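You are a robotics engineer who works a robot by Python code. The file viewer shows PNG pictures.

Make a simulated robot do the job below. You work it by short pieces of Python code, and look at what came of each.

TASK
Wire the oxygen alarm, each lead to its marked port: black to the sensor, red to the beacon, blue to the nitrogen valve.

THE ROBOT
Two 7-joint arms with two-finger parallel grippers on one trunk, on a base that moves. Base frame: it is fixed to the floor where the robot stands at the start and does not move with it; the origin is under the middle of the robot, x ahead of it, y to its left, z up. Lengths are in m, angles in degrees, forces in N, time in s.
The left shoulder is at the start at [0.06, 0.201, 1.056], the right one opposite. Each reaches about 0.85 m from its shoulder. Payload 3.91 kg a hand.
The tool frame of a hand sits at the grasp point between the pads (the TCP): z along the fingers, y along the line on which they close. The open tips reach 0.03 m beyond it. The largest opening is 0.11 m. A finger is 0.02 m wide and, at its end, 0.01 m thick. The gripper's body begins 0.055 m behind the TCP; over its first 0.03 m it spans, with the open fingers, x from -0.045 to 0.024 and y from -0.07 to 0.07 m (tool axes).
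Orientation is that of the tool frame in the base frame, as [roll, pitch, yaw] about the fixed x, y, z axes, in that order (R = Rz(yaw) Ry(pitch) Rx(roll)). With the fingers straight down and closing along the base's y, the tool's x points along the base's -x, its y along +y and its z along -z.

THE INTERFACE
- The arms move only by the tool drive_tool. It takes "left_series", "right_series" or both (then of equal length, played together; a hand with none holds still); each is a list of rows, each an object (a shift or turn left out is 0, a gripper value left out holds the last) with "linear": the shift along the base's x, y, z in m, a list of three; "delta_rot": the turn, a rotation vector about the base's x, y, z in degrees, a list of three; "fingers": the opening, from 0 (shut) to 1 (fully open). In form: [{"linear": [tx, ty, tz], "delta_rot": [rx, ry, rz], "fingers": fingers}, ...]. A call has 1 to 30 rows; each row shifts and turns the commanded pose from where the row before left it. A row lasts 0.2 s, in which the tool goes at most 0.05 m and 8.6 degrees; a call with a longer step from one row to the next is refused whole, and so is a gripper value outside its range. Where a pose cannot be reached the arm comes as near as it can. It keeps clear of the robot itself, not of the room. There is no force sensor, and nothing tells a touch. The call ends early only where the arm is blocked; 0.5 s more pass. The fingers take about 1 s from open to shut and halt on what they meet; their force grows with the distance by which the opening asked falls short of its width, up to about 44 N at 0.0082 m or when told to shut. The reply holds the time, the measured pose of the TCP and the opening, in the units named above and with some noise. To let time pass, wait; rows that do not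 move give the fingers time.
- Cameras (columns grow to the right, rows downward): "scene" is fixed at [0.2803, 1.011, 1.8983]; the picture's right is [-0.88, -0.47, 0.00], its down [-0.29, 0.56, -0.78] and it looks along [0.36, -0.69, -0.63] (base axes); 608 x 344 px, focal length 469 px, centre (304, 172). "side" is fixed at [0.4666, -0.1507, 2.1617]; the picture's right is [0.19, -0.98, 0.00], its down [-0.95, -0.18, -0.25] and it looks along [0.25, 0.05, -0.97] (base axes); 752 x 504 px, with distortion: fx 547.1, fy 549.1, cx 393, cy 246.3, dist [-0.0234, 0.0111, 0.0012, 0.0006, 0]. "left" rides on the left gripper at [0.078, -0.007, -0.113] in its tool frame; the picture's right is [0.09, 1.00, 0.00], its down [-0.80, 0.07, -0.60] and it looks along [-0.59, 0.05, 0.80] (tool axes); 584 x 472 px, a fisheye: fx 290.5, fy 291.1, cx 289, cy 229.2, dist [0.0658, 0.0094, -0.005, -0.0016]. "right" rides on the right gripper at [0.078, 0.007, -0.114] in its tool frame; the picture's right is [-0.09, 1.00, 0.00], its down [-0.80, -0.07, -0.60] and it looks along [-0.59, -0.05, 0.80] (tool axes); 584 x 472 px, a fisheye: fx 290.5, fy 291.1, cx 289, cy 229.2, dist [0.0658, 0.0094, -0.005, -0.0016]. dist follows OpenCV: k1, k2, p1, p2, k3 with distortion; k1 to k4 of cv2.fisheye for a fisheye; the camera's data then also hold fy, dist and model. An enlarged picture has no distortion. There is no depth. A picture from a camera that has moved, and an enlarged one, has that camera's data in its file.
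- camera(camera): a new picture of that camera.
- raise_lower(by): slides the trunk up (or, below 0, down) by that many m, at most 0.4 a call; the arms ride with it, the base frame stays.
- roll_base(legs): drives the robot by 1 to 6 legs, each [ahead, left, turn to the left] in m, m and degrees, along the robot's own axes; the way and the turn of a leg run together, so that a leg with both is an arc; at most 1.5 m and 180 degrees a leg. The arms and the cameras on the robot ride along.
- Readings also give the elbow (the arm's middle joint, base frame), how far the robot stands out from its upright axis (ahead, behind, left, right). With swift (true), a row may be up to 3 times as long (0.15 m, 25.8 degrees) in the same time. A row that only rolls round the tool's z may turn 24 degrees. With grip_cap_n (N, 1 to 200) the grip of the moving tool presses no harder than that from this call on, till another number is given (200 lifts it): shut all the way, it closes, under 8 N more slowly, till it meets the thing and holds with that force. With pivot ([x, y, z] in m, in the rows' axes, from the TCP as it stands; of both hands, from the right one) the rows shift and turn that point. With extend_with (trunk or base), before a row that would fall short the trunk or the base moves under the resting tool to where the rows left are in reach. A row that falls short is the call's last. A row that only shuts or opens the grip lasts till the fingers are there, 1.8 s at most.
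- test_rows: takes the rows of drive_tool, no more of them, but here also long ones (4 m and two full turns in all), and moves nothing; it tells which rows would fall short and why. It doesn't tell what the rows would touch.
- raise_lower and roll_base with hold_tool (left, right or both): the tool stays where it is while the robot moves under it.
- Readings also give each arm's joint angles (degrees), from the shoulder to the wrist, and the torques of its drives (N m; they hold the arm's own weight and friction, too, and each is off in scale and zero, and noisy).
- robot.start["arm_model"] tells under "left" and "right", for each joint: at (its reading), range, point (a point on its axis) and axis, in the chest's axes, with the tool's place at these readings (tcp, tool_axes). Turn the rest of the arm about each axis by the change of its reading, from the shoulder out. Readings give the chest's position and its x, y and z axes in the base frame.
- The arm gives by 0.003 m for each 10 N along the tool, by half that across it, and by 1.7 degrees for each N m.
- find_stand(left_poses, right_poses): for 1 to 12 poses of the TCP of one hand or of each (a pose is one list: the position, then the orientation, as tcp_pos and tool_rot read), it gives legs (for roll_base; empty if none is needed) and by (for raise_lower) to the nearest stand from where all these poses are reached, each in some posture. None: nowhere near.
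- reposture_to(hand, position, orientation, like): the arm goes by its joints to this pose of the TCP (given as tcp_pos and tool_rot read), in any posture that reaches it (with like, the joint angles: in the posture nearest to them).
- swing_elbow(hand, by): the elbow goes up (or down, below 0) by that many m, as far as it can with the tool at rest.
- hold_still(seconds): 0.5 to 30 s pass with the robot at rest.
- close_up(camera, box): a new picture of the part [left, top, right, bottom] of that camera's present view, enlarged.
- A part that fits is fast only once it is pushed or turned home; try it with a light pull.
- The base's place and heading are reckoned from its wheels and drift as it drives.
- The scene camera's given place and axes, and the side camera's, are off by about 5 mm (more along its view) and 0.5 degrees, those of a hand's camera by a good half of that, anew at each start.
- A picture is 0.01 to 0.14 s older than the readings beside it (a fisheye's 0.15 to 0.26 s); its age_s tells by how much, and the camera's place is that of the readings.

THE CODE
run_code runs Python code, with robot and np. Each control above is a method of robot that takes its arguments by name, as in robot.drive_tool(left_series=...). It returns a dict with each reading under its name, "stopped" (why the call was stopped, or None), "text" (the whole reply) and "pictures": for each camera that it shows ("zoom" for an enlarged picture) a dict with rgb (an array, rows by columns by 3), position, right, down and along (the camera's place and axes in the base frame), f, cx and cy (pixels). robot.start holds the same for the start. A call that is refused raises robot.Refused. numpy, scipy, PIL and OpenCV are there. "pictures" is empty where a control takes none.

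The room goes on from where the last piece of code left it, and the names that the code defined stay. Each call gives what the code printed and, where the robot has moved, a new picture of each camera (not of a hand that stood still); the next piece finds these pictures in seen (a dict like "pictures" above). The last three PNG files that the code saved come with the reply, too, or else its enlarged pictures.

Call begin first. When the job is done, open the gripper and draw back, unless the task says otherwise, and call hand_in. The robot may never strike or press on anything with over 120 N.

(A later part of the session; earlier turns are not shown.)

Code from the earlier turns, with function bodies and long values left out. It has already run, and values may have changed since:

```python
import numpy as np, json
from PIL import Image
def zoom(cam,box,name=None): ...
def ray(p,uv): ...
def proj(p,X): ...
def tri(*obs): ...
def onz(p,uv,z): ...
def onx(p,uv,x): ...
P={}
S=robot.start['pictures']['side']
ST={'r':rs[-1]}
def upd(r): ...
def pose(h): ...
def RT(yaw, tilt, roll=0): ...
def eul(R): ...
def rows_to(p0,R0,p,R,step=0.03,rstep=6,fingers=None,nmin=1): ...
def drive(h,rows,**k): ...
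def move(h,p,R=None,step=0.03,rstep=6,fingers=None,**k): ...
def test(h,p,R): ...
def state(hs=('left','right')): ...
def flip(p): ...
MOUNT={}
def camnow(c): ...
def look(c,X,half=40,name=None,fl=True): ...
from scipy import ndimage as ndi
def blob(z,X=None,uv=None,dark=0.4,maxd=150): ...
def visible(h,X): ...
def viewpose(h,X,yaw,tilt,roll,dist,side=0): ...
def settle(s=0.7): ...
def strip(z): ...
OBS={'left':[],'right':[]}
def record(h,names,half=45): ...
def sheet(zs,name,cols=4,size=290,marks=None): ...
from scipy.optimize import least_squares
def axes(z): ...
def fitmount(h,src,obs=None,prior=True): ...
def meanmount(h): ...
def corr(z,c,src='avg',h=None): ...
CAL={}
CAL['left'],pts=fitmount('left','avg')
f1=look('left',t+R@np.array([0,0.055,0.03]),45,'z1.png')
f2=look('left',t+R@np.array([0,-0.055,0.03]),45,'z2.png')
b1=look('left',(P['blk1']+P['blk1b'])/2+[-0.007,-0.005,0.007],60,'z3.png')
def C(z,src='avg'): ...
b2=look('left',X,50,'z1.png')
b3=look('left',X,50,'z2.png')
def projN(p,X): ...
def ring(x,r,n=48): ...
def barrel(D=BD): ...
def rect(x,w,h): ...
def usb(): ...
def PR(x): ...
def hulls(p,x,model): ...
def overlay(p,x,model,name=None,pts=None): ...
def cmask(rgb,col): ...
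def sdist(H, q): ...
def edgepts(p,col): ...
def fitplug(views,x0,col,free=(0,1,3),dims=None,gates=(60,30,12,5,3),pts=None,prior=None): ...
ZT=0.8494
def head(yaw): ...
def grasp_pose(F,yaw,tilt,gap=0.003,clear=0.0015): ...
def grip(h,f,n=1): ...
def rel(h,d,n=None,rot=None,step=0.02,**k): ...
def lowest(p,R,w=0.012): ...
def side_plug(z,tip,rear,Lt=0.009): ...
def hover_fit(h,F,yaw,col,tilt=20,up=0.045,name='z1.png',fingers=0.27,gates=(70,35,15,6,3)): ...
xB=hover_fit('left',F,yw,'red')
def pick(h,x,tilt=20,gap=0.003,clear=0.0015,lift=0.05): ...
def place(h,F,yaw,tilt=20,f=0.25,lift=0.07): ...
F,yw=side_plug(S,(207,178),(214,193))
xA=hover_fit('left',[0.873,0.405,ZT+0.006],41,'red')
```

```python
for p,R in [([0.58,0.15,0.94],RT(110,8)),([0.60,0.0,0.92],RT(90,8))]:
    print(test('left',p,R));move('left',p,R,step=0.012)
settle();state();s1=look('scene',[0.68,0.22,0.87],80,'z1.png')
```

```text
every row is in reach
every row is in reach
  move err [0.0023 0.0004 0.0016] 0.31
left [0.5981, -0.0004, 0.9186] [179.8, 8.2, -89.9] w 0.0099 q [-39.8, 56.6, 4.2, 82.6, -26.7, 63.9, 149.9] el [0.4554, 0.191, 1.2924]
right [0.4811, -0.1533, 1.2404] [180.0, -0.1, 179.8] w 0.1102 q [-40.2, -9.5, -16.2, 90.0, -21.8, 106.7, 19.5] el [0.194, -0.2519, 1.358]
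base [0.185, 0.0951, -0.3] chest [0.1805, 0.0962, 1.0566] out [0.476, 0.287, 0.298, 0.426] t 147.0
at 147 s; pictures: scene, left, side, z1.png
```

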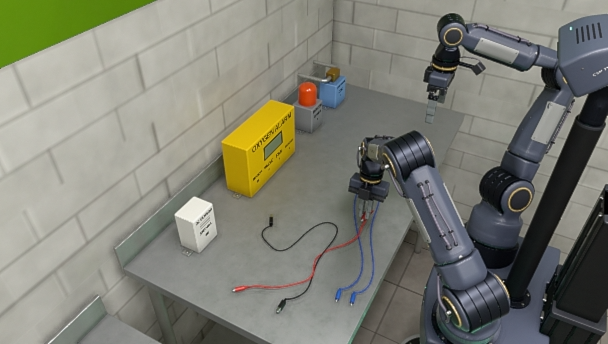

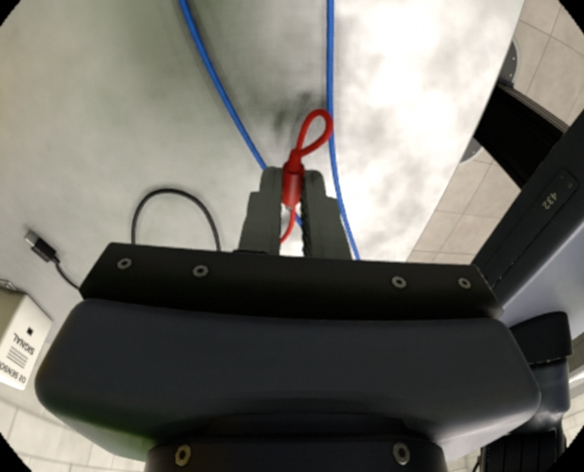

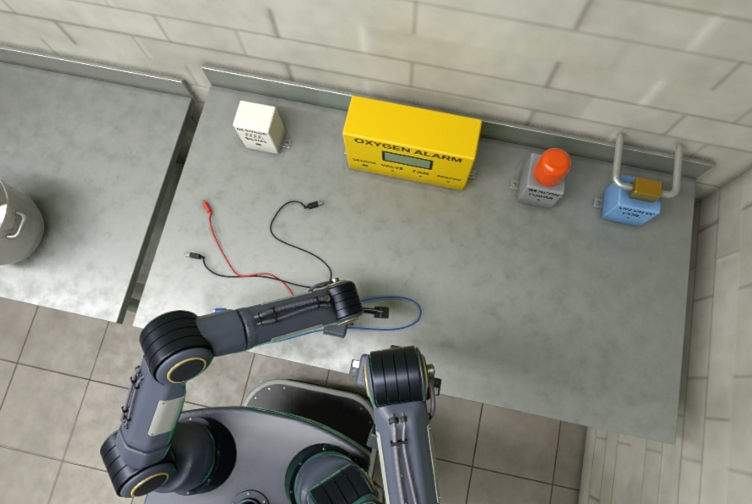

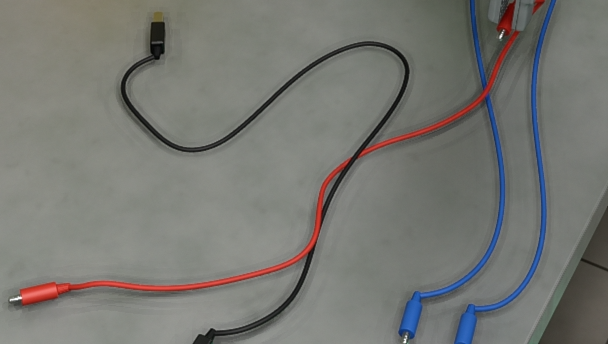

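```python
p,R=grasp_pose([0.70,-0.03,0],75,18);print(test('left',p+[0,0,0.02],R))
place('left',[0.70,-0.03,0],75,tilt=18)
move('left',[0.62,0.36,1.08],RT(0,10));settle();state()
s1=look('side',[0.68,0.15,0.85],140,'z1.png')
```

```text
every row is in reach
  move err [-0.0008 -0.0022 -0.0004] 0.25
left [0.6196, 0.3604, 1.0794] [-180.0, 10.1, 179.9] w 0.0269 q [5.8, 8.1, 10.0, 101.0, -24.5, 63.8, 11.9] el [0.2859, 0.4192, 1.3689]
right [0.48, -0.1523, 1.2393] [180.0, -0.1, 179.8] w 0.1102 q [-40.2, -9.4, -16.3, 89.9, -21.8, 106.6, 19.4] el [0.194, -0.2519, 1.358]
base [0.185, 0.0951, -0.3] chest [0.1807, 0.0976, 1.0555] out [0.473, 0.287, 0.387, 0.424] t 157.7
at 158 s; pictures: scene, left, side, z1.png
```

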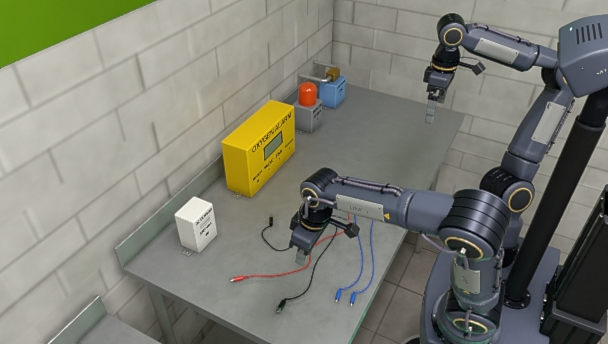

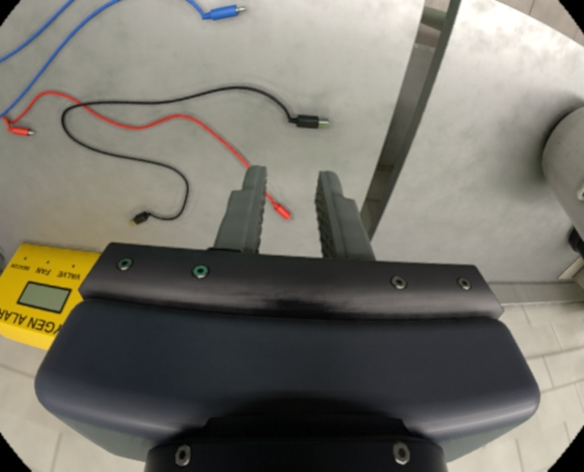

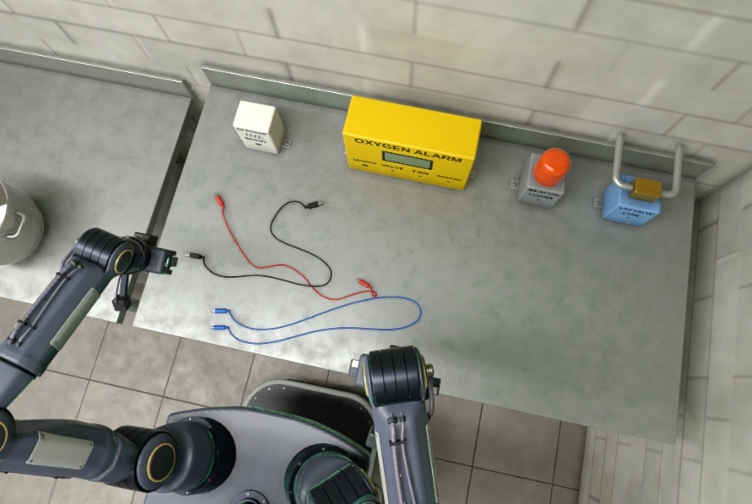

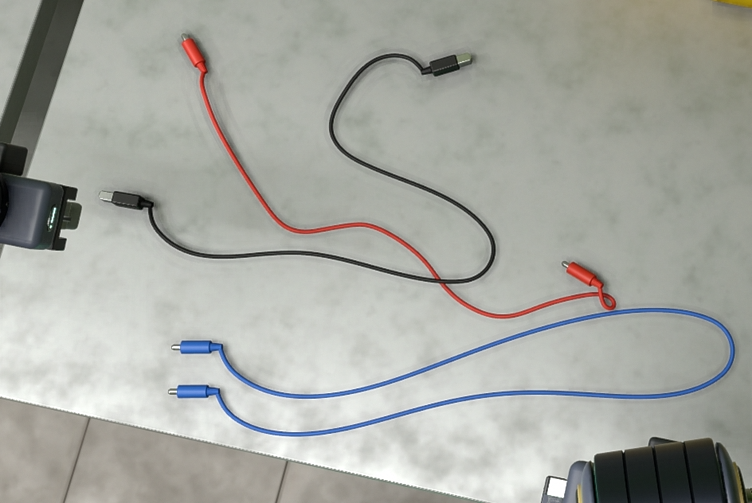

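```python
for n in ('aS','aV','aF','aB'): P[n]=P[n]+np.array([-0.005,-0.004,0.009])
P['sens']=pts['sens']
move('right',[0.68,-0.12,1.12],RT(0,25),fingers=1.0)
VR=[('aV',0,35,0,0.35),('aV',0,35,0,0.24),('aF',0,22,0,0.31),('aV',30,35,0,0.30),('aF',25,38,-20,0.31),('aB',0,35,-25,0.29),('aF',-25,38,20,0.31),('aB',-35,35,0,0.29),('aV',0,35,25,0.29),('aS',0,45,0,0.26)]
for a in VR:
    p,R=viewpose('right',P[a[0]],*a[1:]);tx=test('right',p,R)
    if 'every row is in reach' not in tx: print(a,tx);continue
    move('right',p,R);settle();print(a,p)
    for n in ('aS','aV','aF','aB'):
        u,v=proj(camnow('right'),P[n])
        if not(60<u<524 and 45<v<240) or (v>150 and (120<u<215 or 370<u<470)): continue
        z=look('right',P[n],45);b=blob(z,P[n],maxd=80)
        if b is None: print('  no blob',n);continue
        OBS['right'].append((n,z,b[0]))
sheet([o[1] for o in OBS['right']],'z1.png',8,150,[o[2] for o in OBS['right']])
meanmount('right');CAL['right'],ptsR=fitmount('right','avg');state()
```

```text
move err [-0.0003  0.0008 -0.0021] 0.44
('aV', 0, 35, 0, 0.35) [ 0.7816 -0.0483  0.9795]
  move err [0.     0.0013 0.0015] 0.42
('aV', 0, 35, 0, 0.24) [ 0.8833 -0.0523  0.9378]
('aF', 0, 22, 0, 0.31) [ 0.8374 -0.12    0.9974]
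  move err [-0.0008  0.0025 -0.0006] 0.44
('aV', 30, 35, 0, 0.3) [ 0.8459 -0.1248  0.9606]
('aF', 25, 38, -20, 0.31) [ 0.8194 -0.1701  0.9503]
  move err [-0.0007  0.0001 -0.002 ] 0.39
('aB', 0, 35, -25, 0.29) [ 0.8361 -0.1659  0.9478]
  move err [ 0.001  -0.0027  0.0006] 0.55
('aF', -25, 38, 20, 0.31) [ 0.8225 -0.0711  0.953 ]
('aB', -35, 35, 0, 0.29) [ 0.8631 -0.112   0.9549]
  move err [ 0.0013 -0.0006  0.0021] 0.45
('aV', 0, 35, 25, 0.29) [ 0.8371 -0.0765  0.9524]
('aS', 0, 45, 0, 0.26) [0.8589 0.0191 0.9251]
[ 0.0787  0.0066 -0.1141]
    aS [-0.203   0.4997 -0.2859]
    aV [-0.1626  0.138  -0.4082]
    aF [-0.1065  0.2932 -0.4405]
    aV [-0.0303  0.3466 -0.0972]
    aV [0.0371 0.1123 0.09  ]
    aF [0.0423 0.1    0.0544]
    aB [ 0.0973 -0.0207  0.1466]
    aS [ 0.3053 -0.2791  0.158 ]
    aV [ 0.1285 -0.2231  0.015 ]
    aF [ 0.0931 -0.259   0.0532]
    aV [0.0688 0.0631 0.317 ]
    aF [0.0577 0.2288 0.3838]
    aB [ 0.0788 -0.0137  0.24  ]
    aF [-0.0722 -0.2137 -0.2373]
    aB [-0.1188  0.0093 -0.3372]
    aS [ 0.1261 -0.2521  0.2553]
    aV [ 0.0339 -0.5019  0.2579]
    aF [ 0.0684 -0.1828  0.3735]
    aS [-0.0755 -0.0284 -0.1588]
    aF [-0.0829  0.0336 -0.1871]
    aB [ 0.0905  0.2208 -0.1489]
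    aS [-0.1497  0.3768 -0.0064]
    aV [-0.0754  0.065  -0.1746]
    aS [-0.0032 -0.3169  0.0378]
    aB [-0.1478 -0.1957  0.0995]
avg shift mm [-0.4385  0.0838 -4.6238] turn deg [ 0.0585  0.106  -0.0019] rms 0.3577508628218506
{'aB': array([ 0.9714, -0.1939,  0.8945]), 'aF': array([ 0.9716, -0.1237,  0.8948]), 'aS': array([0.9745, 0.0165, 0.8944]), 'aV': array([ 0.9724, -0.0539,  0.8948])}
left [0.6184, 0.3614, 1.0804] [-179.9, 10.1, 179.9] w 0.0269 q [5.8, 7.8, 10.0, 101.2, -24.4, 63.9, 12.0] el [0.2846, 0.4179, 1.3715]
right [0.8587, 0.0196, 0.9248] [179.6, 45.2, 179.8] w 0.1102 q [-38.1, 61.4, -39.6, 82.6, 11.7, 4.9, 8.7] el [0.4726, 0.0127, 1.2699]
base [0.185, 0.0951, -0.3] chest [0.1834, 0.0988, 1.0549] out [0.708, 0.287, 0.388, 0.298] t 183.1
at 183 s; pictures: scene, right, side, z1.png
```

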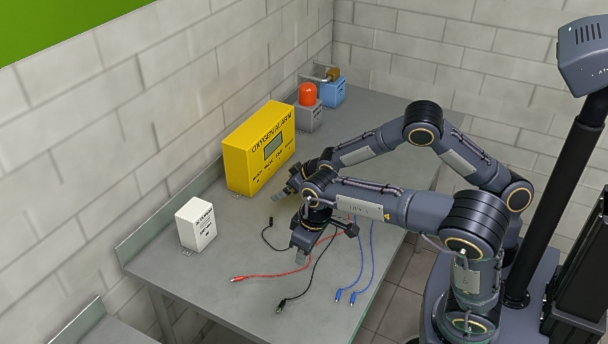

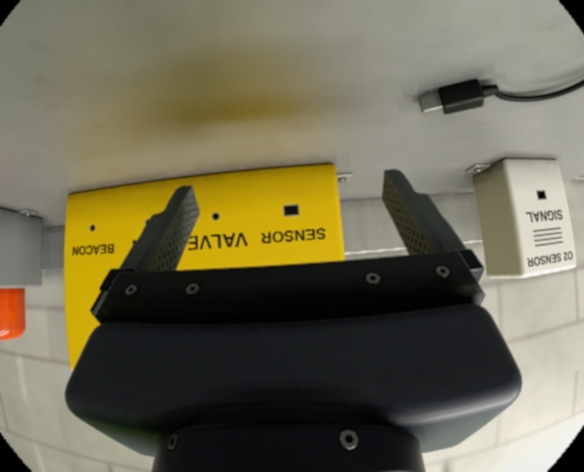

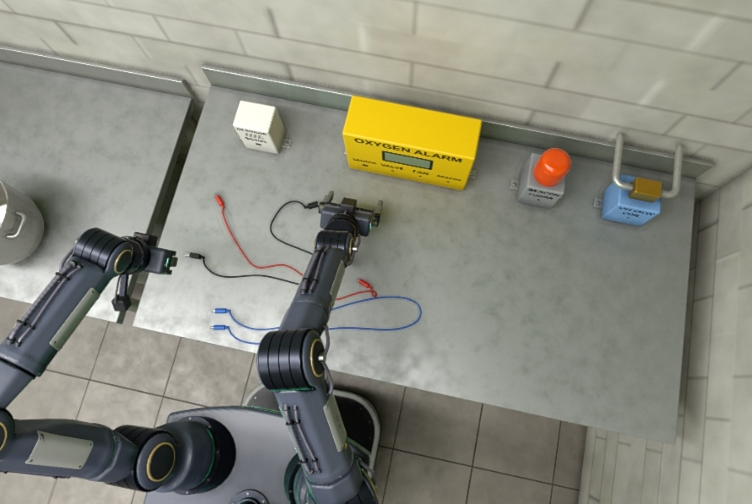

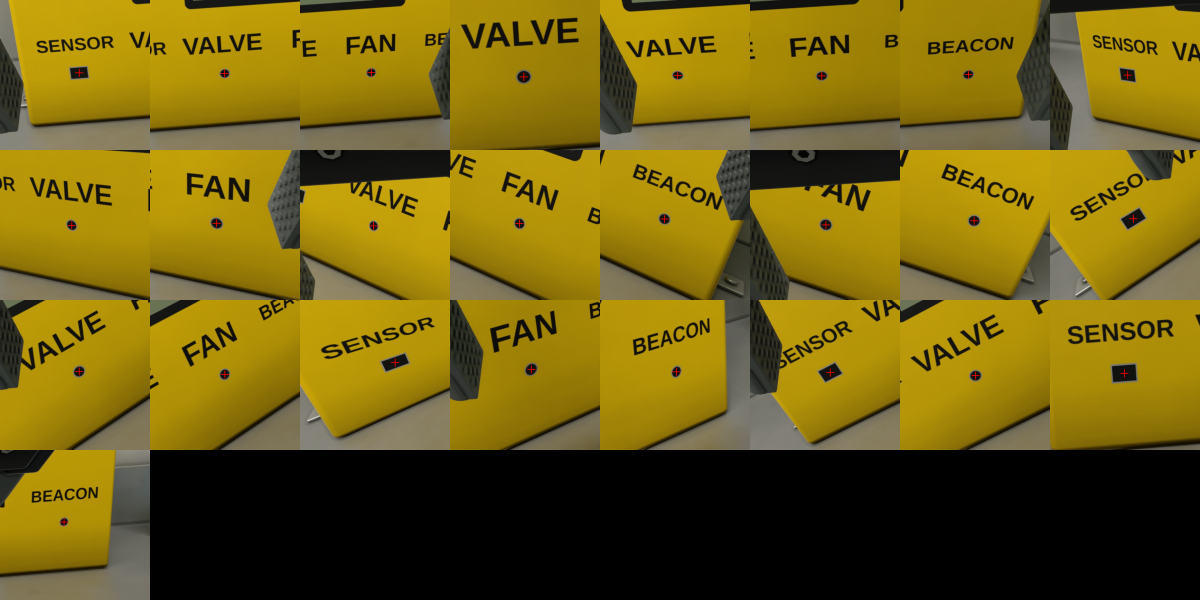

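```python
P.update(ptsR)
move('right',[0.76,-0.25,1.0],RT(0,10));settle()
FZ={}
def fz(h,key):
    t,R=pose(h);w=ST['r'][h+'_grip_width']
    for s in (1,-1):
        FZ[key,s]=(look(h,t+R@np.array([0,s*w/2,0.03]),45),w)
fz('right','Ro');grip('right',0.25,3);fz('right','Rc');fz('left','Lc')
for k in ('Ro','Rc','Lc'):
    for s in (1,-1):
        z,w=FZ[k,s];q=corr(z,CAL[z['cam']],'tool');print(k,s,w,proj(q,[0.01,s*(w/2+0.0007),0.03]),proj(q,[-0.01,s*(w/2+0.0007),0.03]))
for i,k in enumerate(('Ro','Rc','Lc')):
    Image.fromarray(np.hstack([FZ[k,1][0]['rgb'],FZ[k,-1][0]['rgb']])).save(f'z{i+1}.png')
```

```text
Ro 1 0.1102 [303.128  356.8877] [325.9003 178.3776]
Ro -1 0.1102 [290.1204 360.9668] [235.3422 190.8534]
Rc 1 0.028 [293.7149 374.1569] [286.4193 181.5266]
Rc -1 0.028 [302.7258 367.6953] [273.0706 177.9761]
Lc 1 0.0269 [237.3541 419.1889] [270.4602 217.3774]
Lc -1 0.0269 [255.5088 425.6247] [265.0504 220.9174]
at 188 s; pictures: scene, right, side, z1.png, z2.png, z3.png
```

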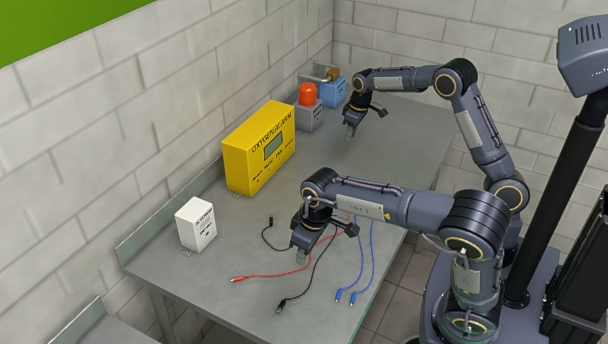

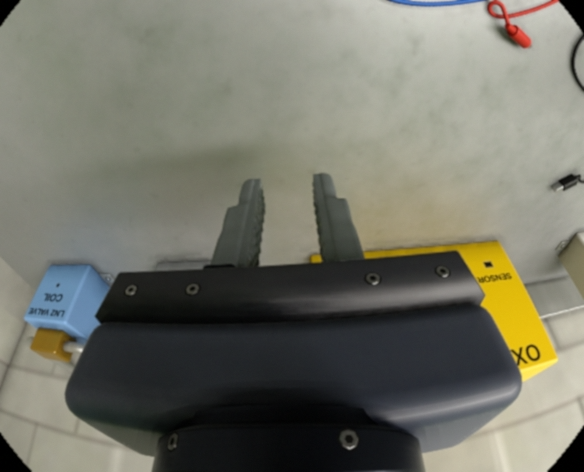

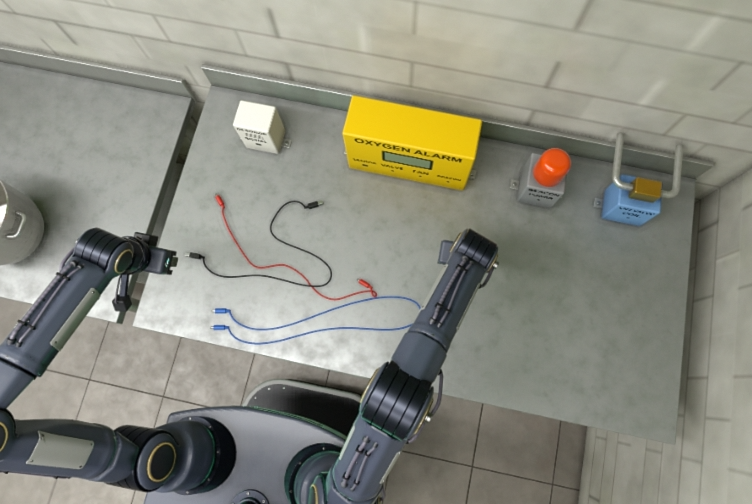

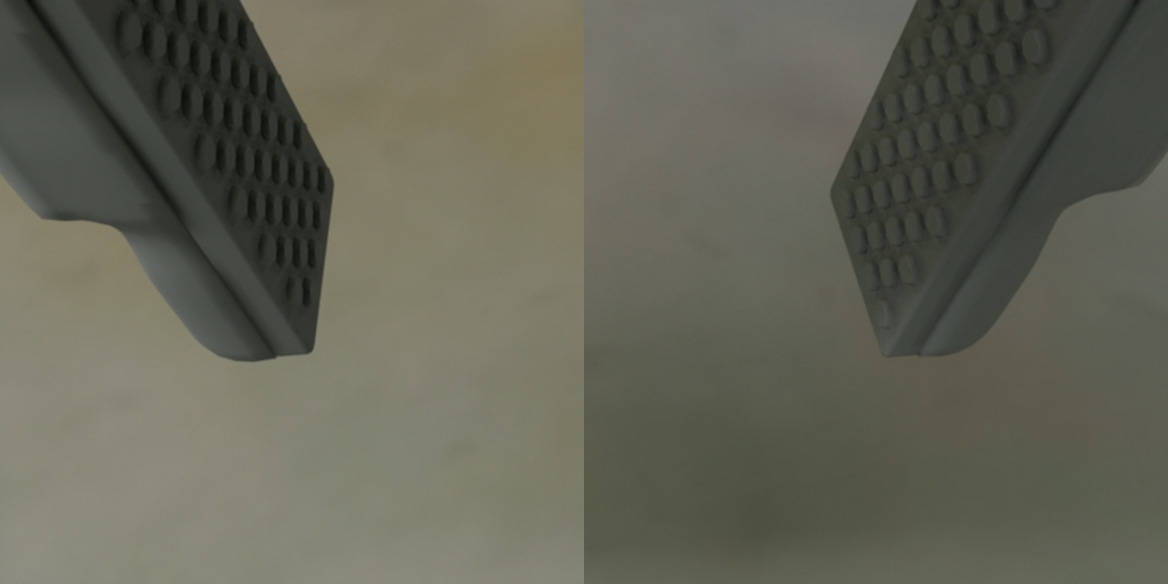

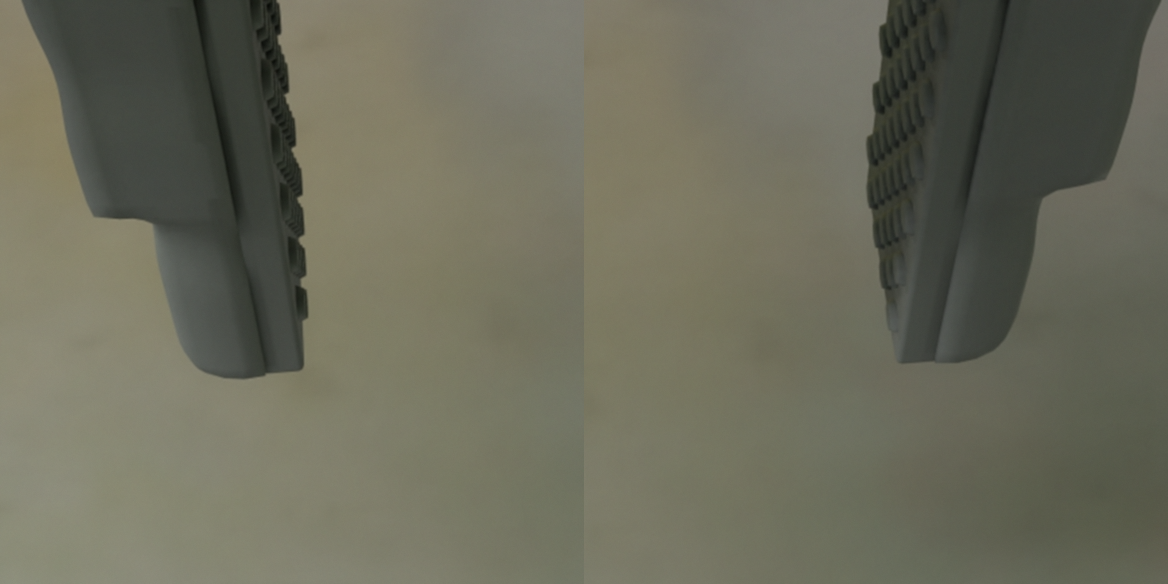

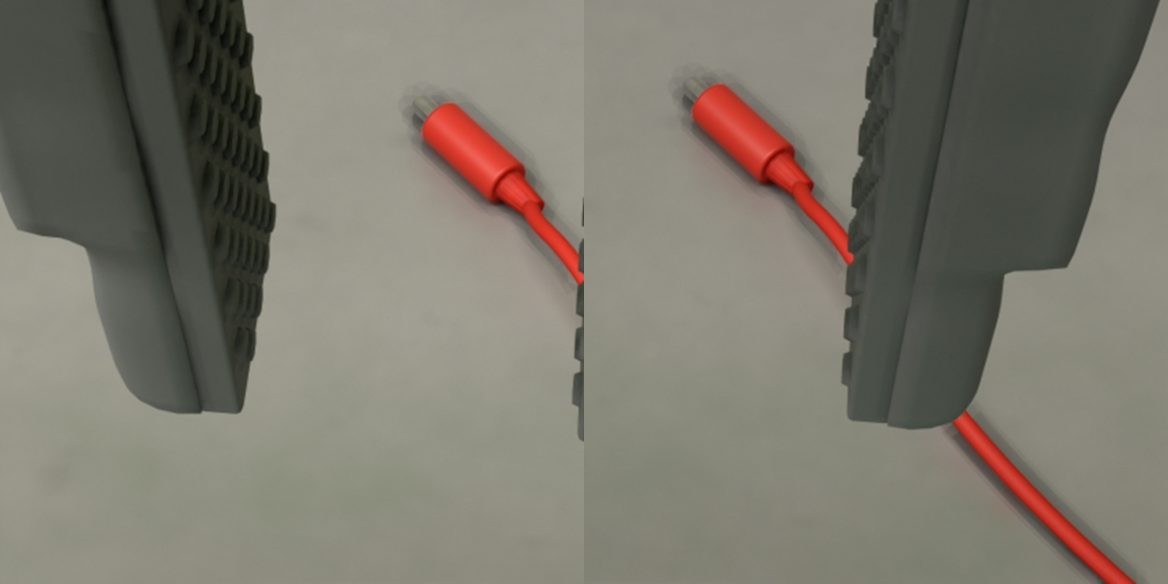

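```python
FO=[(FZ['Ro',1],1,1,(312,352)),(FZ['Ro',1],1,-1,(334,181)),(FZ['Ro',-1],-1,1,(301,356)),(FZ['Ro',-1],-1,-1,(246,194)),
(FZ['Rc',1],1,1,(302,370)),(FZ['Rc',-1],-1,1,(315,362)),(FZ['Lc',1],1,1,(241,412)),(FZ['Lc',-1],-1,1,(264,421)),
((f1,0.1099),1,1,(241,403)),((f1,0.1099),1,-1,(298,228)),((f2,0.1099),-1,1,(274,398)),((f2,0.1099),-1,-1,(250,215))]
names=['sens','aS','aV','aF','aB']
def jres(x,rep=False):
    c={'left':x[:6],'right':x[6:12]};hw,zt,go=x[12:15];out=[]
    for h in c:
        for n,z,uv in OBS[h]:
            X=x[15+3*names.index(n):18+3*names.index(n)];o,d=ray(corr(z,c[h]),uv);out+=list(((X-o)-d*((X-o)@d))/0.0004)
        out+=list(c[h][:3]/0.004)+list(c[h][3:]/0.005)
    for (z,w),s,a,uv in FO:
        e=proj(corr(z,c[z['cam']],'tool'),[a*hw,s*(w/2+go),zt])-uv;out+=list(e/1.5)
        if rep: print(z['cam'],w,s,a,e)
    out+=[(hw-0.01)/0.0005,(zt-0.03)/0.0005,(go-0.0007)/0.001]
    return np.array(out)
s=least_squares(jres,np.r_[CAL['left'],CAL['right'],0.01,0.03,0.0007,np.concatenate([P[n] for n in names])],x_scale=0.001)
jres(s.x,True);CAL['left'],CAL['right']=s.x[:6],s.x[6:12]
for h in CAL: print(h,CAL[h][:3]*1000,np.degrees(CAL[h][3:]))
print(s.x[12:15],'chi2',2*s.cost)
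for i,n in enumerate(names): P[n]=s.x[15+3*i:18+3*i];print(n,P[n])
# port sizes
for n,z,uv in (OBS['left'][1],OBS['right'][3],OBS['right'][-2]):
    g=ndi.gaussian_filter(z['rgb'].astype(float)[...,:2].mean(2),1);lab,_=ndi.label(g<50);m=lab==lab[int(uv[1]),int(uv[0])]
    ys,xs=np.nonzero(m);q=corr(z,CAL[z['cam']]);W=np.array([onx(q,(a,b),P[n][0]) for a,b in list(zip(xs,ys))[::3]]);print(n,'size',np.ptp(W,axis=0)*1000)
print(tri(*[(C(b),uv) for b,uv in ((b1,(103,268)),(b2,(178,339)),(b3,(119,290)))]),tri(*[(C(b),uv) for b,uv in ((b1,(103,340)),(b2,(176,420)))]))
```

```text
right 0.1102 1 1 [-0.2794  0.7443]
right 0.1102 1 -1 [-1.1505 -0.0918]
right 0.1102 -1 1 [-1.1509  0.3382]
right 0.1102 -1 -1 [ 0.1032 -0.9983]
right 0.028 1 1 [ 0.4277 -0.4966]
right 0.028 -1 1 [0.4411 0.6139]
left 0.0269 1 1 [0.3176 1.6178]
left 0.0269 -1 1 [ 0.1238 -1.5684]
left 0.1099 1 1 [-0.5666 -0.1727]
left 0.1099 1 -1 [0.0828 0.5952]
left 0.1099 -1 1 [-0.2027 -0.6566]
left 0.1099 -1 -1 [-0.1242  0.1509]
left [-2.0739  3.2485  1.7728] [ 0.1326 -0.0852  0.1926]
right [ 1.0755 -0.2662 -4.8418] [-0.0279 -0.0768 -0.0105]
[0.0096 0.0301 0.0009] chi2 53.91561272301937
sens [0.9774 0.2923 0.8955]
aS [0.9751 0.0171 0.8944]
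aV [ 0.9724 -0.0534  0.895 ]
aF [ 0.9716 -0.1232  0.8949]
aB [ 0.9713 -0.1934  0.8946]
sens size [ 0.     12.79    8.8357]
aV size [0.     6.3022 6.2361]
aS size [ 0.     12.8397  8.8318]
(array([0.7115, 0.4066, 0.8633]), [0.0003, 0.0003, 0.0004]) (array([0.7114, 0.4065, 0.8512]), [0.0003, 0.0003])
at 188 s; pictures: none, as the robot has not moved
```

```python
PYAW=-0.6;ZT=0.8493
s1=look('side',[0.68,-0.05,0.85],35,'z2.png')
F2=np.array([0.6755,0.3955,0.8573]);yaw2=92.5
def tip_pose(F,yaw,tilt=-10,gap=0.001,clear=0.0018):
    # rear corner of the finger just ahead of the body's front face
    R=RT(yaw,tilt);K=np.array(F[:3])+gap*head(yaw);K[2]=ZT+clear+0.0192*np.sin(np.radians(-tilt))
    return K-R@np.array([0.0096,0,0.03]),R
p,R=tip_pose(F2,yaw2);print(p,test('left',p+[0,0,0.03],R))
move('left',p+[0,0,0.08],R);move('left',p+[0,0,0.028],R,step=0.015,fingers=0.24);settle()
g1=look('left',F2-0.005*head(yaw2),55);G=C(g1)
overlay(G,np.r_[F2,yaw2,0,90],usb(),'z1.png');state(['left'])
```

```text
[0.6748 0.4111 0.8823] every row is in reach
  move err [-0.002  -0.0001  0.0003] 0.51
left [0.6747, 0.4108, 0.9104] [-179.9, -10.4, -87.5] w 0.0269 q [12.3, 33.8, -4.8, 90.5, -8.4, 52.6, 81.3] el [0.4213, 0.4306, 1.3045]
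base [0.185, 0.0951, -0.3] chest [0.1819, 0.0985, 1.0555] out [0.615, 0.287, 0.401, 0.404] t 193.9
at 194 s; pictures: scene, left, side, z2.png, z1.png
```

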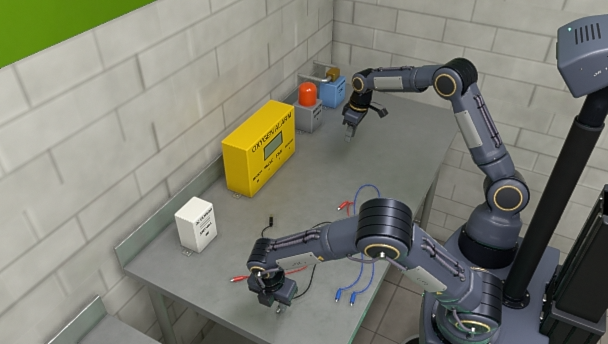

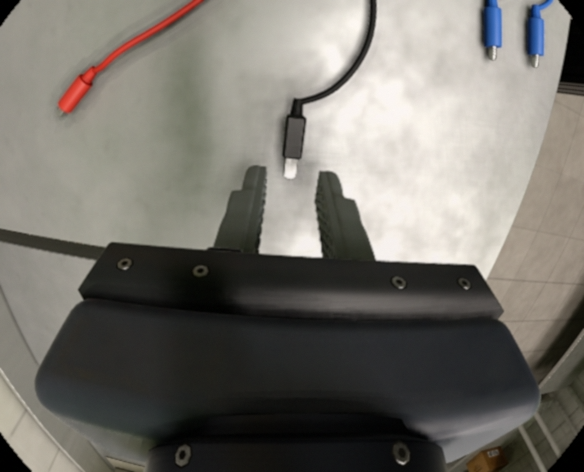

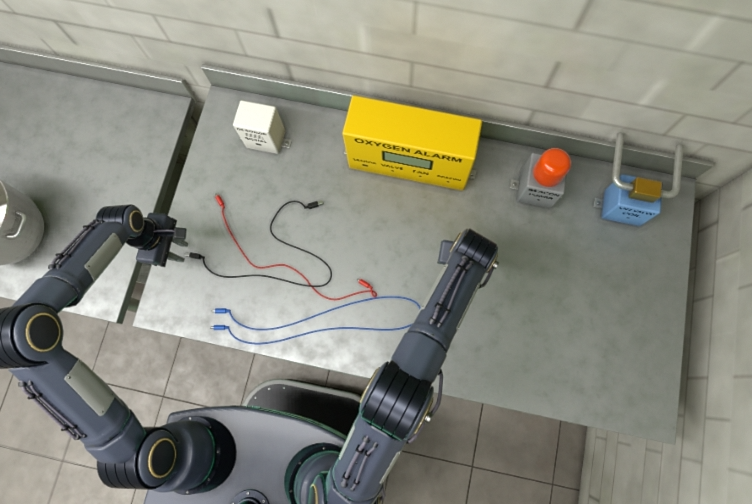

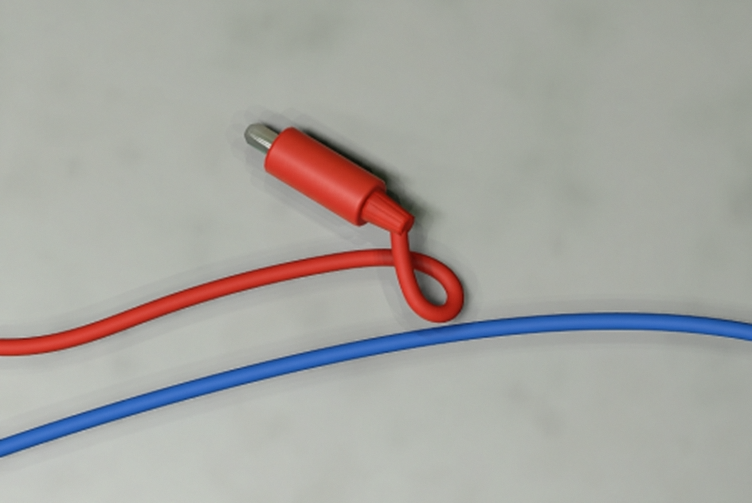

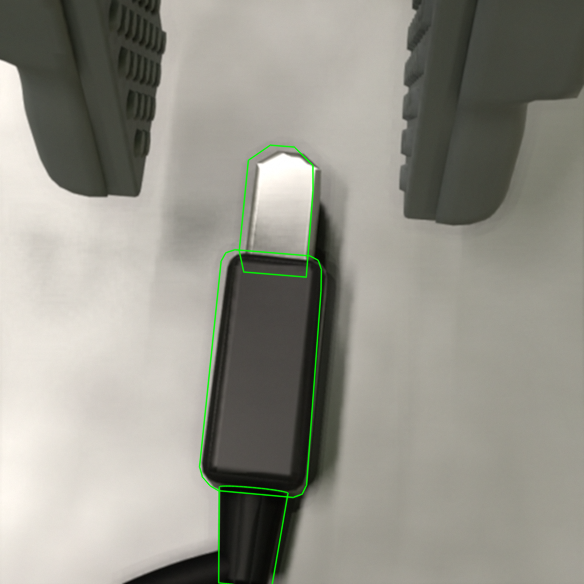

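```python
def tcp_avg(z):
    # tool pose consistent with the corrected picture
    q=corr(z,np.zeros(6));F=np.diag([-1,-1,1.]) if z.get('flipped') else np.eye(3)
    m,B,_=MOUNT[z['cam']];R=np.array([q['right'],q['down'],q['along']]).T@F@B.T
    return q['position']-R@m,R
def goto_from(z,p,R,step=0.008,**k):
    t,R0=tcp_avg(z);return drive(z['cam'],rows_to(t,R0,p,R,step,3),**k)
F2=F2+[0.0008,-0.0004,0]
p,R=tip_pose(F2,yaw2)
goto_from(g1,p,R);settle(0.5)
g2=look('left',F2,55)
grip('left',0);print(ST['r']['left_grip_width'])
g3=look('left',F2,55)
rel('left',[0,0,0.04],step=0.01);t,R=pose('left')
g4=look('left',t+R@[0.015,0,0.027],55)
sheet([g2,g3,g4],'z1.png',3,400)
```

```text
0.0067
at 198 s; pictures: scene, left, side, z1.png
```

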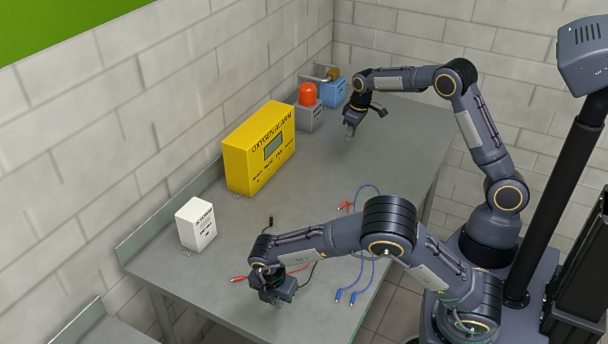

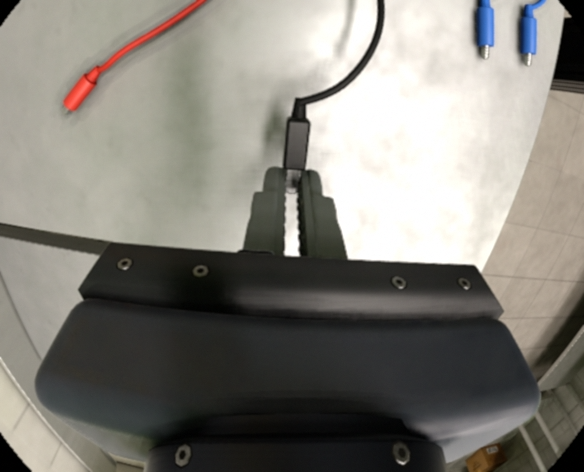

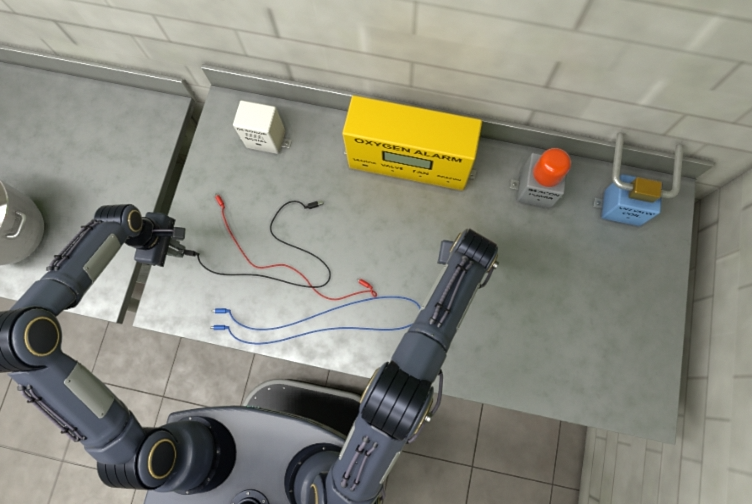

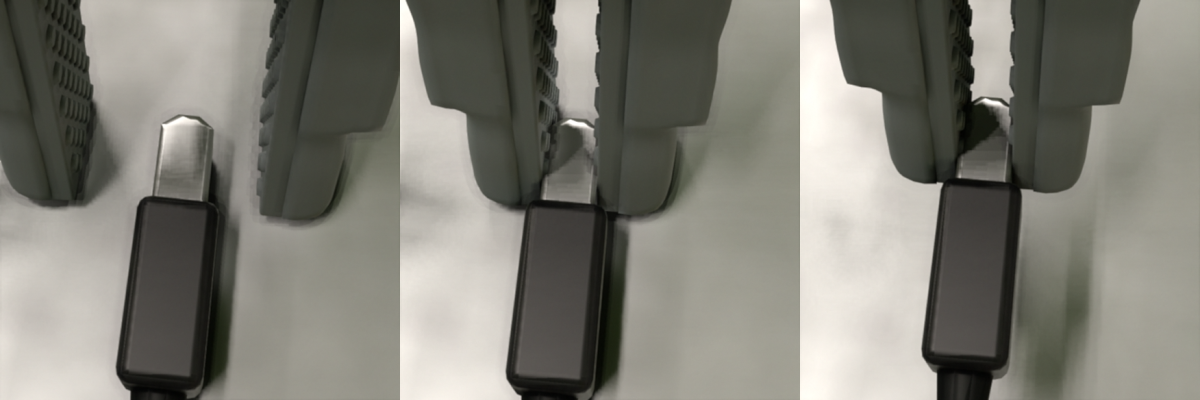

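```python
FL=pose('left')[1].T@(F2+[0,0,0.04]-pose('left')[0]);print(FL)
F,yw=side_plug(s1,(246,130),(408,225));print(F,yw)
move('left',[0.70,0.34,1.08],RT(80,-5),step=0.02)
move('left',[0.70,0.25,1.23],RT(60,0),step=0.02)
def hover2(h,F,yaw,col,rev=True,up=0.04,name='z1.png',fingers=0.27):
    R=RT(yaw+(-180 if rev else 0),0);p=np.array(F)-0.013*head(yaw);p[2]=ZT+0.0315+up
    p=p+0.02*R[:,0]
    t,_=pose(h)
    q=np.array([p[0],p[1],max(t[2],p[2]+0.03)]);print(test(h,q,R));move(h,q,R,fingers=fingers)
    move(h,p,R,step=0.02);settle(0.5)
    g=look(h,np.array(F)-0.013*head(yaw),60);G=C(g)
    x,m,d,sel=fitplug([G],np.r_[F,yaw,0],col,gates=(70,35,15,6,3));overlay(G,x,m,name,sel[0]);return x,g
xA,g=hover2('right',F,yw,'red');state();print(ST['r']['text'])
```

```text
[ 0.0104 -0.0024  0.0275]
[ 0.6963 -0.0286  0.8553] 70.41430710549147
  move err [-0.0014 -0.002   0.0023] 0.14
every row is in reach
  move err [-0.0017 -0.0002 -0.0042] 0.39
  move err [0.0021 0.001  0.0011] 0.31
fit [ 0.6916 -0.0308  0.8553 67.7829  0.    ] n 134 rms px 1.03 {}
left [0.7021, 0.2535, 1.2282] [-179.9, 0.1, -119.8] w 0.0067 q [-19.0, 32.8, 3.5, 46.8, -21.6, 106.9, 77.1] el [0.4118, 0.3399, 1.3408]
right [0.6966, -0.0228, 0.92] [-179.8, 0.1, 70.2] w 0.0299 q [-46.4, 58.4, -56.8, 87.7, 30.7, 57.6, 97.9] el [0.4368, 0.0316, 1.2945]
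base [0.185, 0.0951, -0.3] chest [0.1818, 0.0988, 1.0553] out [0.582, 0.287, 0.317, 0.299] t 209.5
t: 209.5
left_tcp_pos: [0.7021, 0.2535, 1.2282]
left_tool_rot: [-179.9, 0.1, -119.8]
left_grip_width: 0.0067
left_joint angles: [-19.0, 32.8, 3.5, 46.8, -21.6, 106.9, 77.1]
left_joint torques: [-6.15, -11.48, 1.48, -5.54, 0.02, -0.07, 0.02]
left_elbow: [0.4118, 0.3399, 1.3408]
right_tcp_pos: [0.6966, -0.0228, 0.92]
right_tool_rot: [-179.8, 0.1, 70.2]
right_grip_width: 0.0299
right_joint angles: [-46.4, 58.4, -56.8, 87.7, 30.7, 57.6, 97.9]
right_joint torques: [-4.66, -13.9, -2.54, -5.48, -0.03, 0.04, 0.04]
right_elbow: [0.4368, 0.0316, 1.2945]
trunk travel left (down, up): [-0.5, 0.09]
robot x, y, heading: [0.185, 0.0951, -0.3]
stands out: [0.582, 0.287, 0.317, 0.299]
chest position: [0.1818, 0.0988, 1.0553]
chest axes: [[1.0, -0.003, -0.0023], [0.003, 1.0, -0.0004], [0.0023, 0.0004, 1.0]]
at 209 s; pictures: scene, right, left, side, z1.png
```

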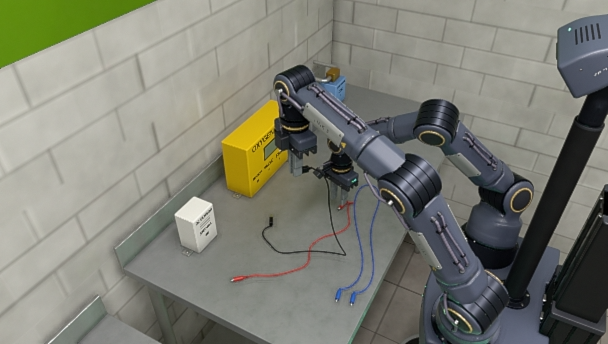

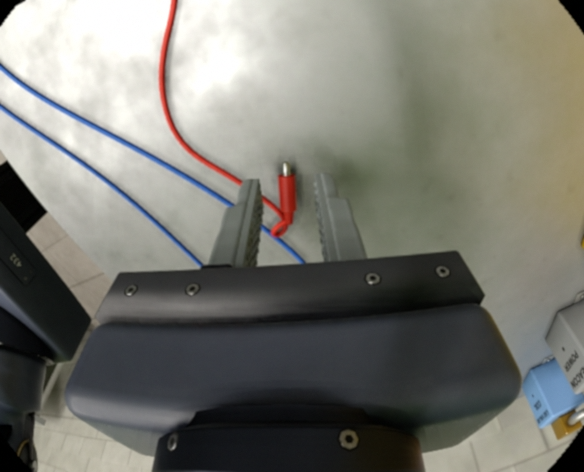

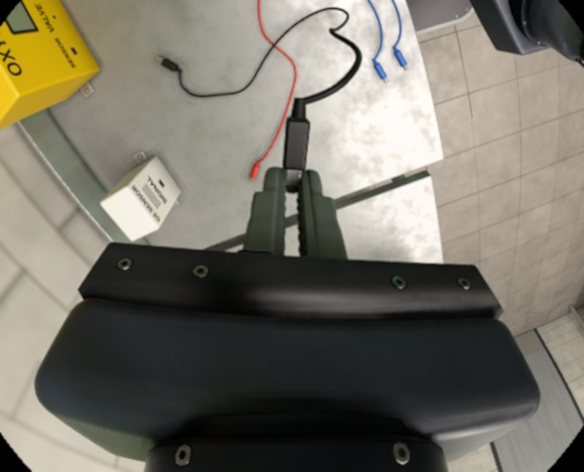

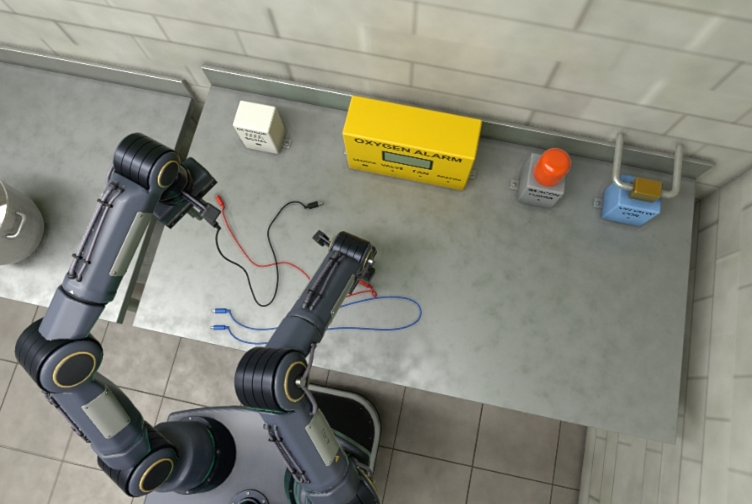

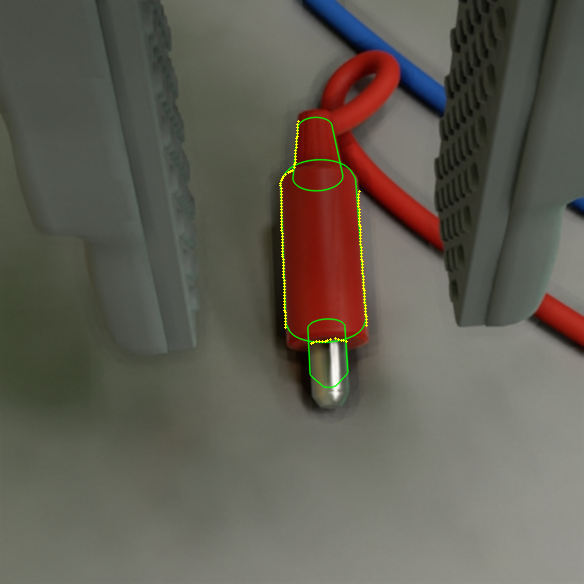

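```python
yw=xA[3];p=xA[:3]-0.005*head(yw);p[2]=ZT+0.033;R=RT(yw-180,0)
grip('right',0.175,1)
goto_from(g,p+[0,0,0.015],R);rel('right',[0,0,-0.015],n=3)
grip('right',0);print(ST['r']['right_grip_width'])
rel('right',[0,0,0.06],rot=[0,0,30]);rel('right',[0.01,-0.05,0.02],rot=[0,0,110]);rel('right',[0.0,-0.08,0.0],rot=[0,0,110])
print(test('left',[0.80,0.22,1.25],RT(45,25)))
move('left',[0.80,0.22,1.25],RT(45,25),step=0.02);settle();state()
s1=look('scene',[0.72,0.1,0.9],90,'z1.png')
```

```text
0.0102
every row is in reach
  move err [ 0.0004  0.0011 -0.002 ] 0.26
left [0.8001, 0.2185, 1.2515] [-179.9, 25.0, -135.2] w 0.0067 q [-28.5, 52.0, -2.9, 18.4, -40.8, 104.9, 55.9] el [0.4753, 0.2488, 1.2963]
right [0.7022, -0.1669, 0.9616] [179.8, 0.0, -41.8] w 0.0102 q [1.2, 34.1, -1.5, 85.3, -22.1, 61.6, -130.0] el [0.4272, -0.2033, 1.3146]
base [0.185, 0.0951, -0.3] chest [0.182, 0.0973, 1.0557] out [0.658, 0.287, 0.295, 0.366] t 227.3
at 227 s; pictures: scene, right, left, side, z1.png
```

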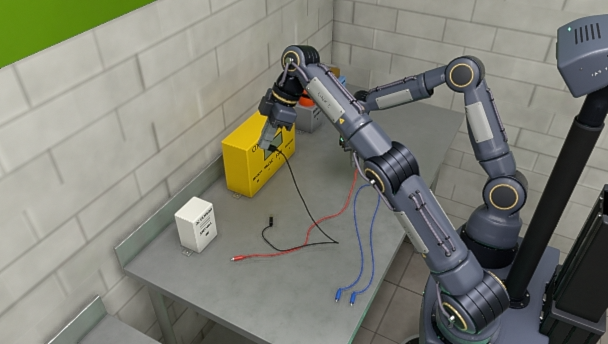

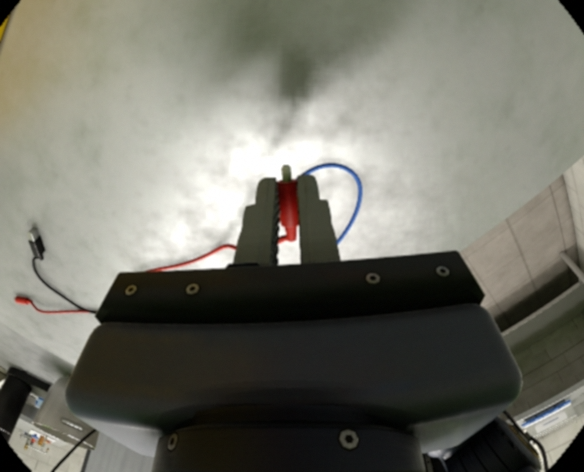

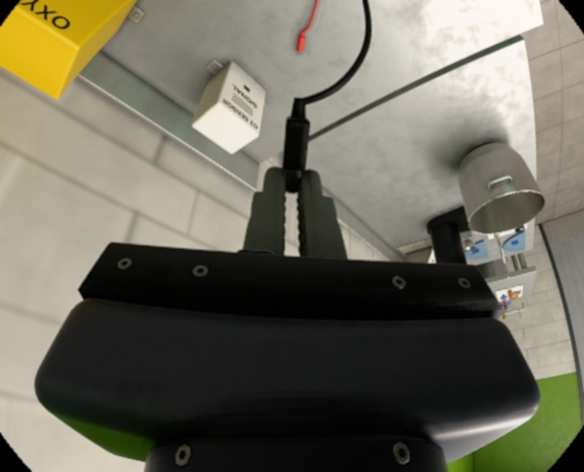

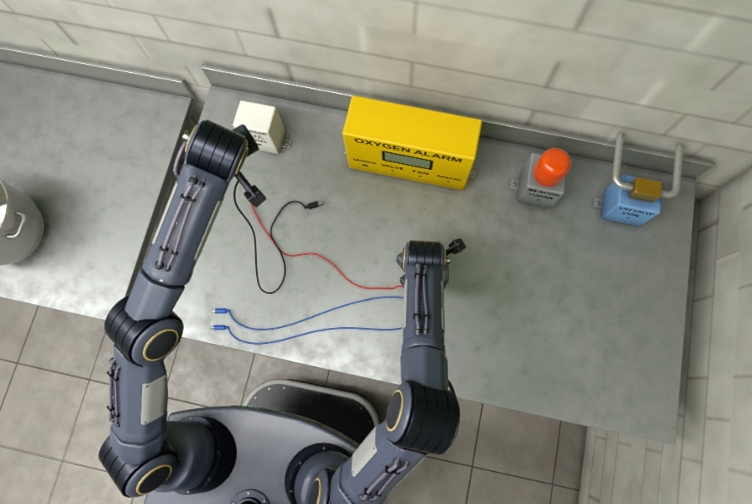

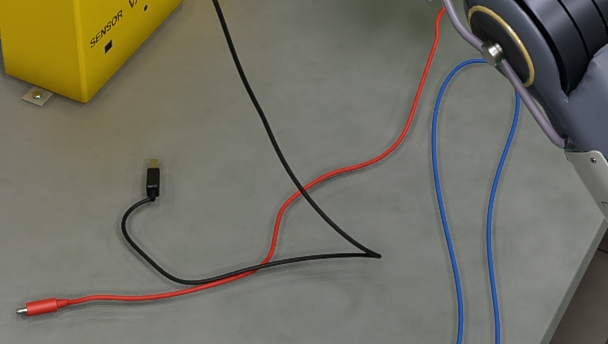

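```python
print(test('left',[0.76,0.24,1.35],RT(35,42)))
move('left',[0.76,0.24,1.35],RT(35,42),step=0.015);settle();state(['left'])
s1=look('scene',[0.72,0.2,0.9],70,'z1.png')
```

```text
every row is in reach
  move err [0.0023 0.0011 0.0006] 0.43
left [0.758, 0.2386, 1.3492] [-179.9, 41.6, -144.9] w 0.0067 q [-36.3, 35.6, -3.8, 35.9, -52.5, 94.6, 50.8] el [0.3981, 0.2815, 1.3547]
base [0.185, 0.0951, -0.3] chest [0.1818, 0.0974, 1.0562] out [0.608, 0.287, 0.298, 0.366] t 230.9
at 231 s; pictures: scene, left, side, z1.png
```

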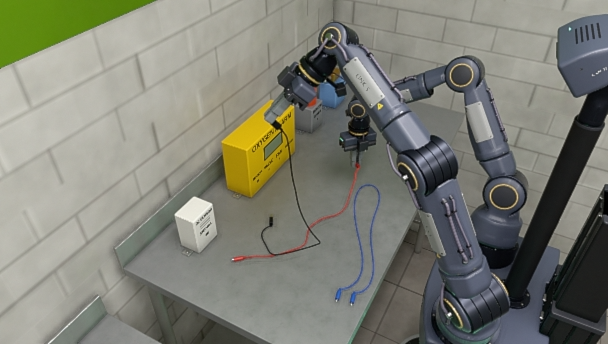

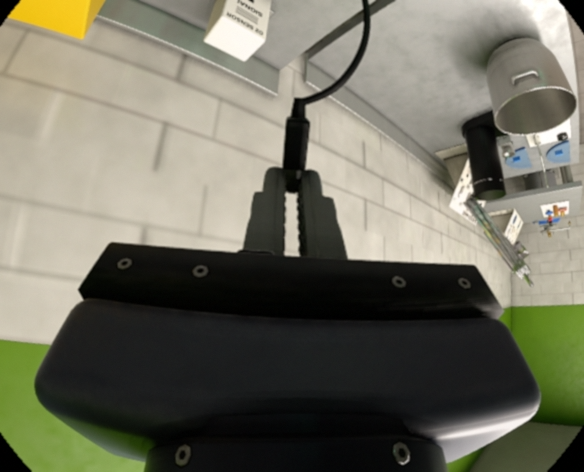

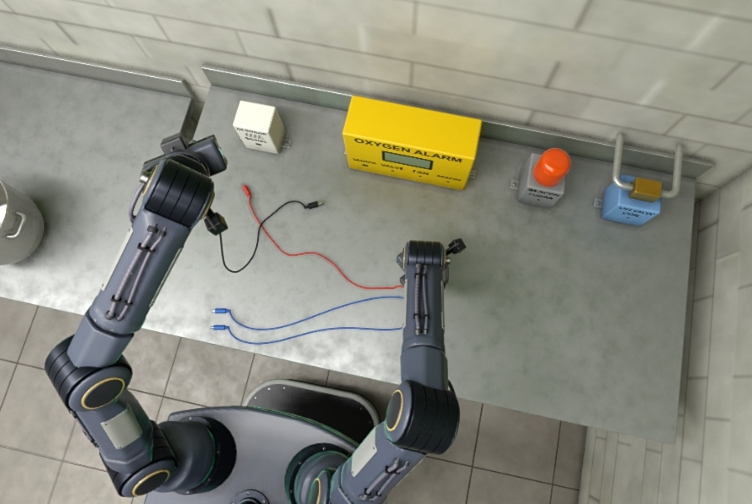

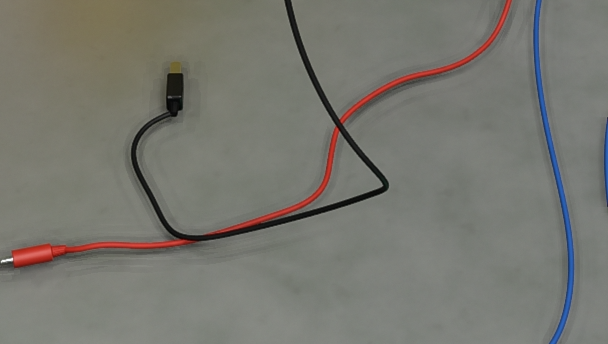

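```python
p=[0.75,-0.44,0.94];R=RT(110,0);print(test('right',p,R))
move('right',[0.76,-0.30,0.95],RT(125,0),step=0.015)
move('right',p,R,step=0.015);settle();state(['right'])
```

```text
every row is in reach
  move err [-0.0006 -0.0026  0.001 ] 0.45
  move err [ 0.0016  0.0007 -0.0012] 0.6
right [0.7483, -0.4406, 0.941] [-179.4, 0.0, -70.0] w 0.0102 q [27.3, 52.4, -5.8, 38.6, -12.3, 78.6, -139.4] el [0.4783, -0.2909, 1.2069]
base [0.185, 0.0951, -0.3] chest [0.1827, 0.0978, 1.0555] out [0.631, 0.287, 0.297, 0.638] t 237.3
at 237 s; pictures: scene, right, side
```

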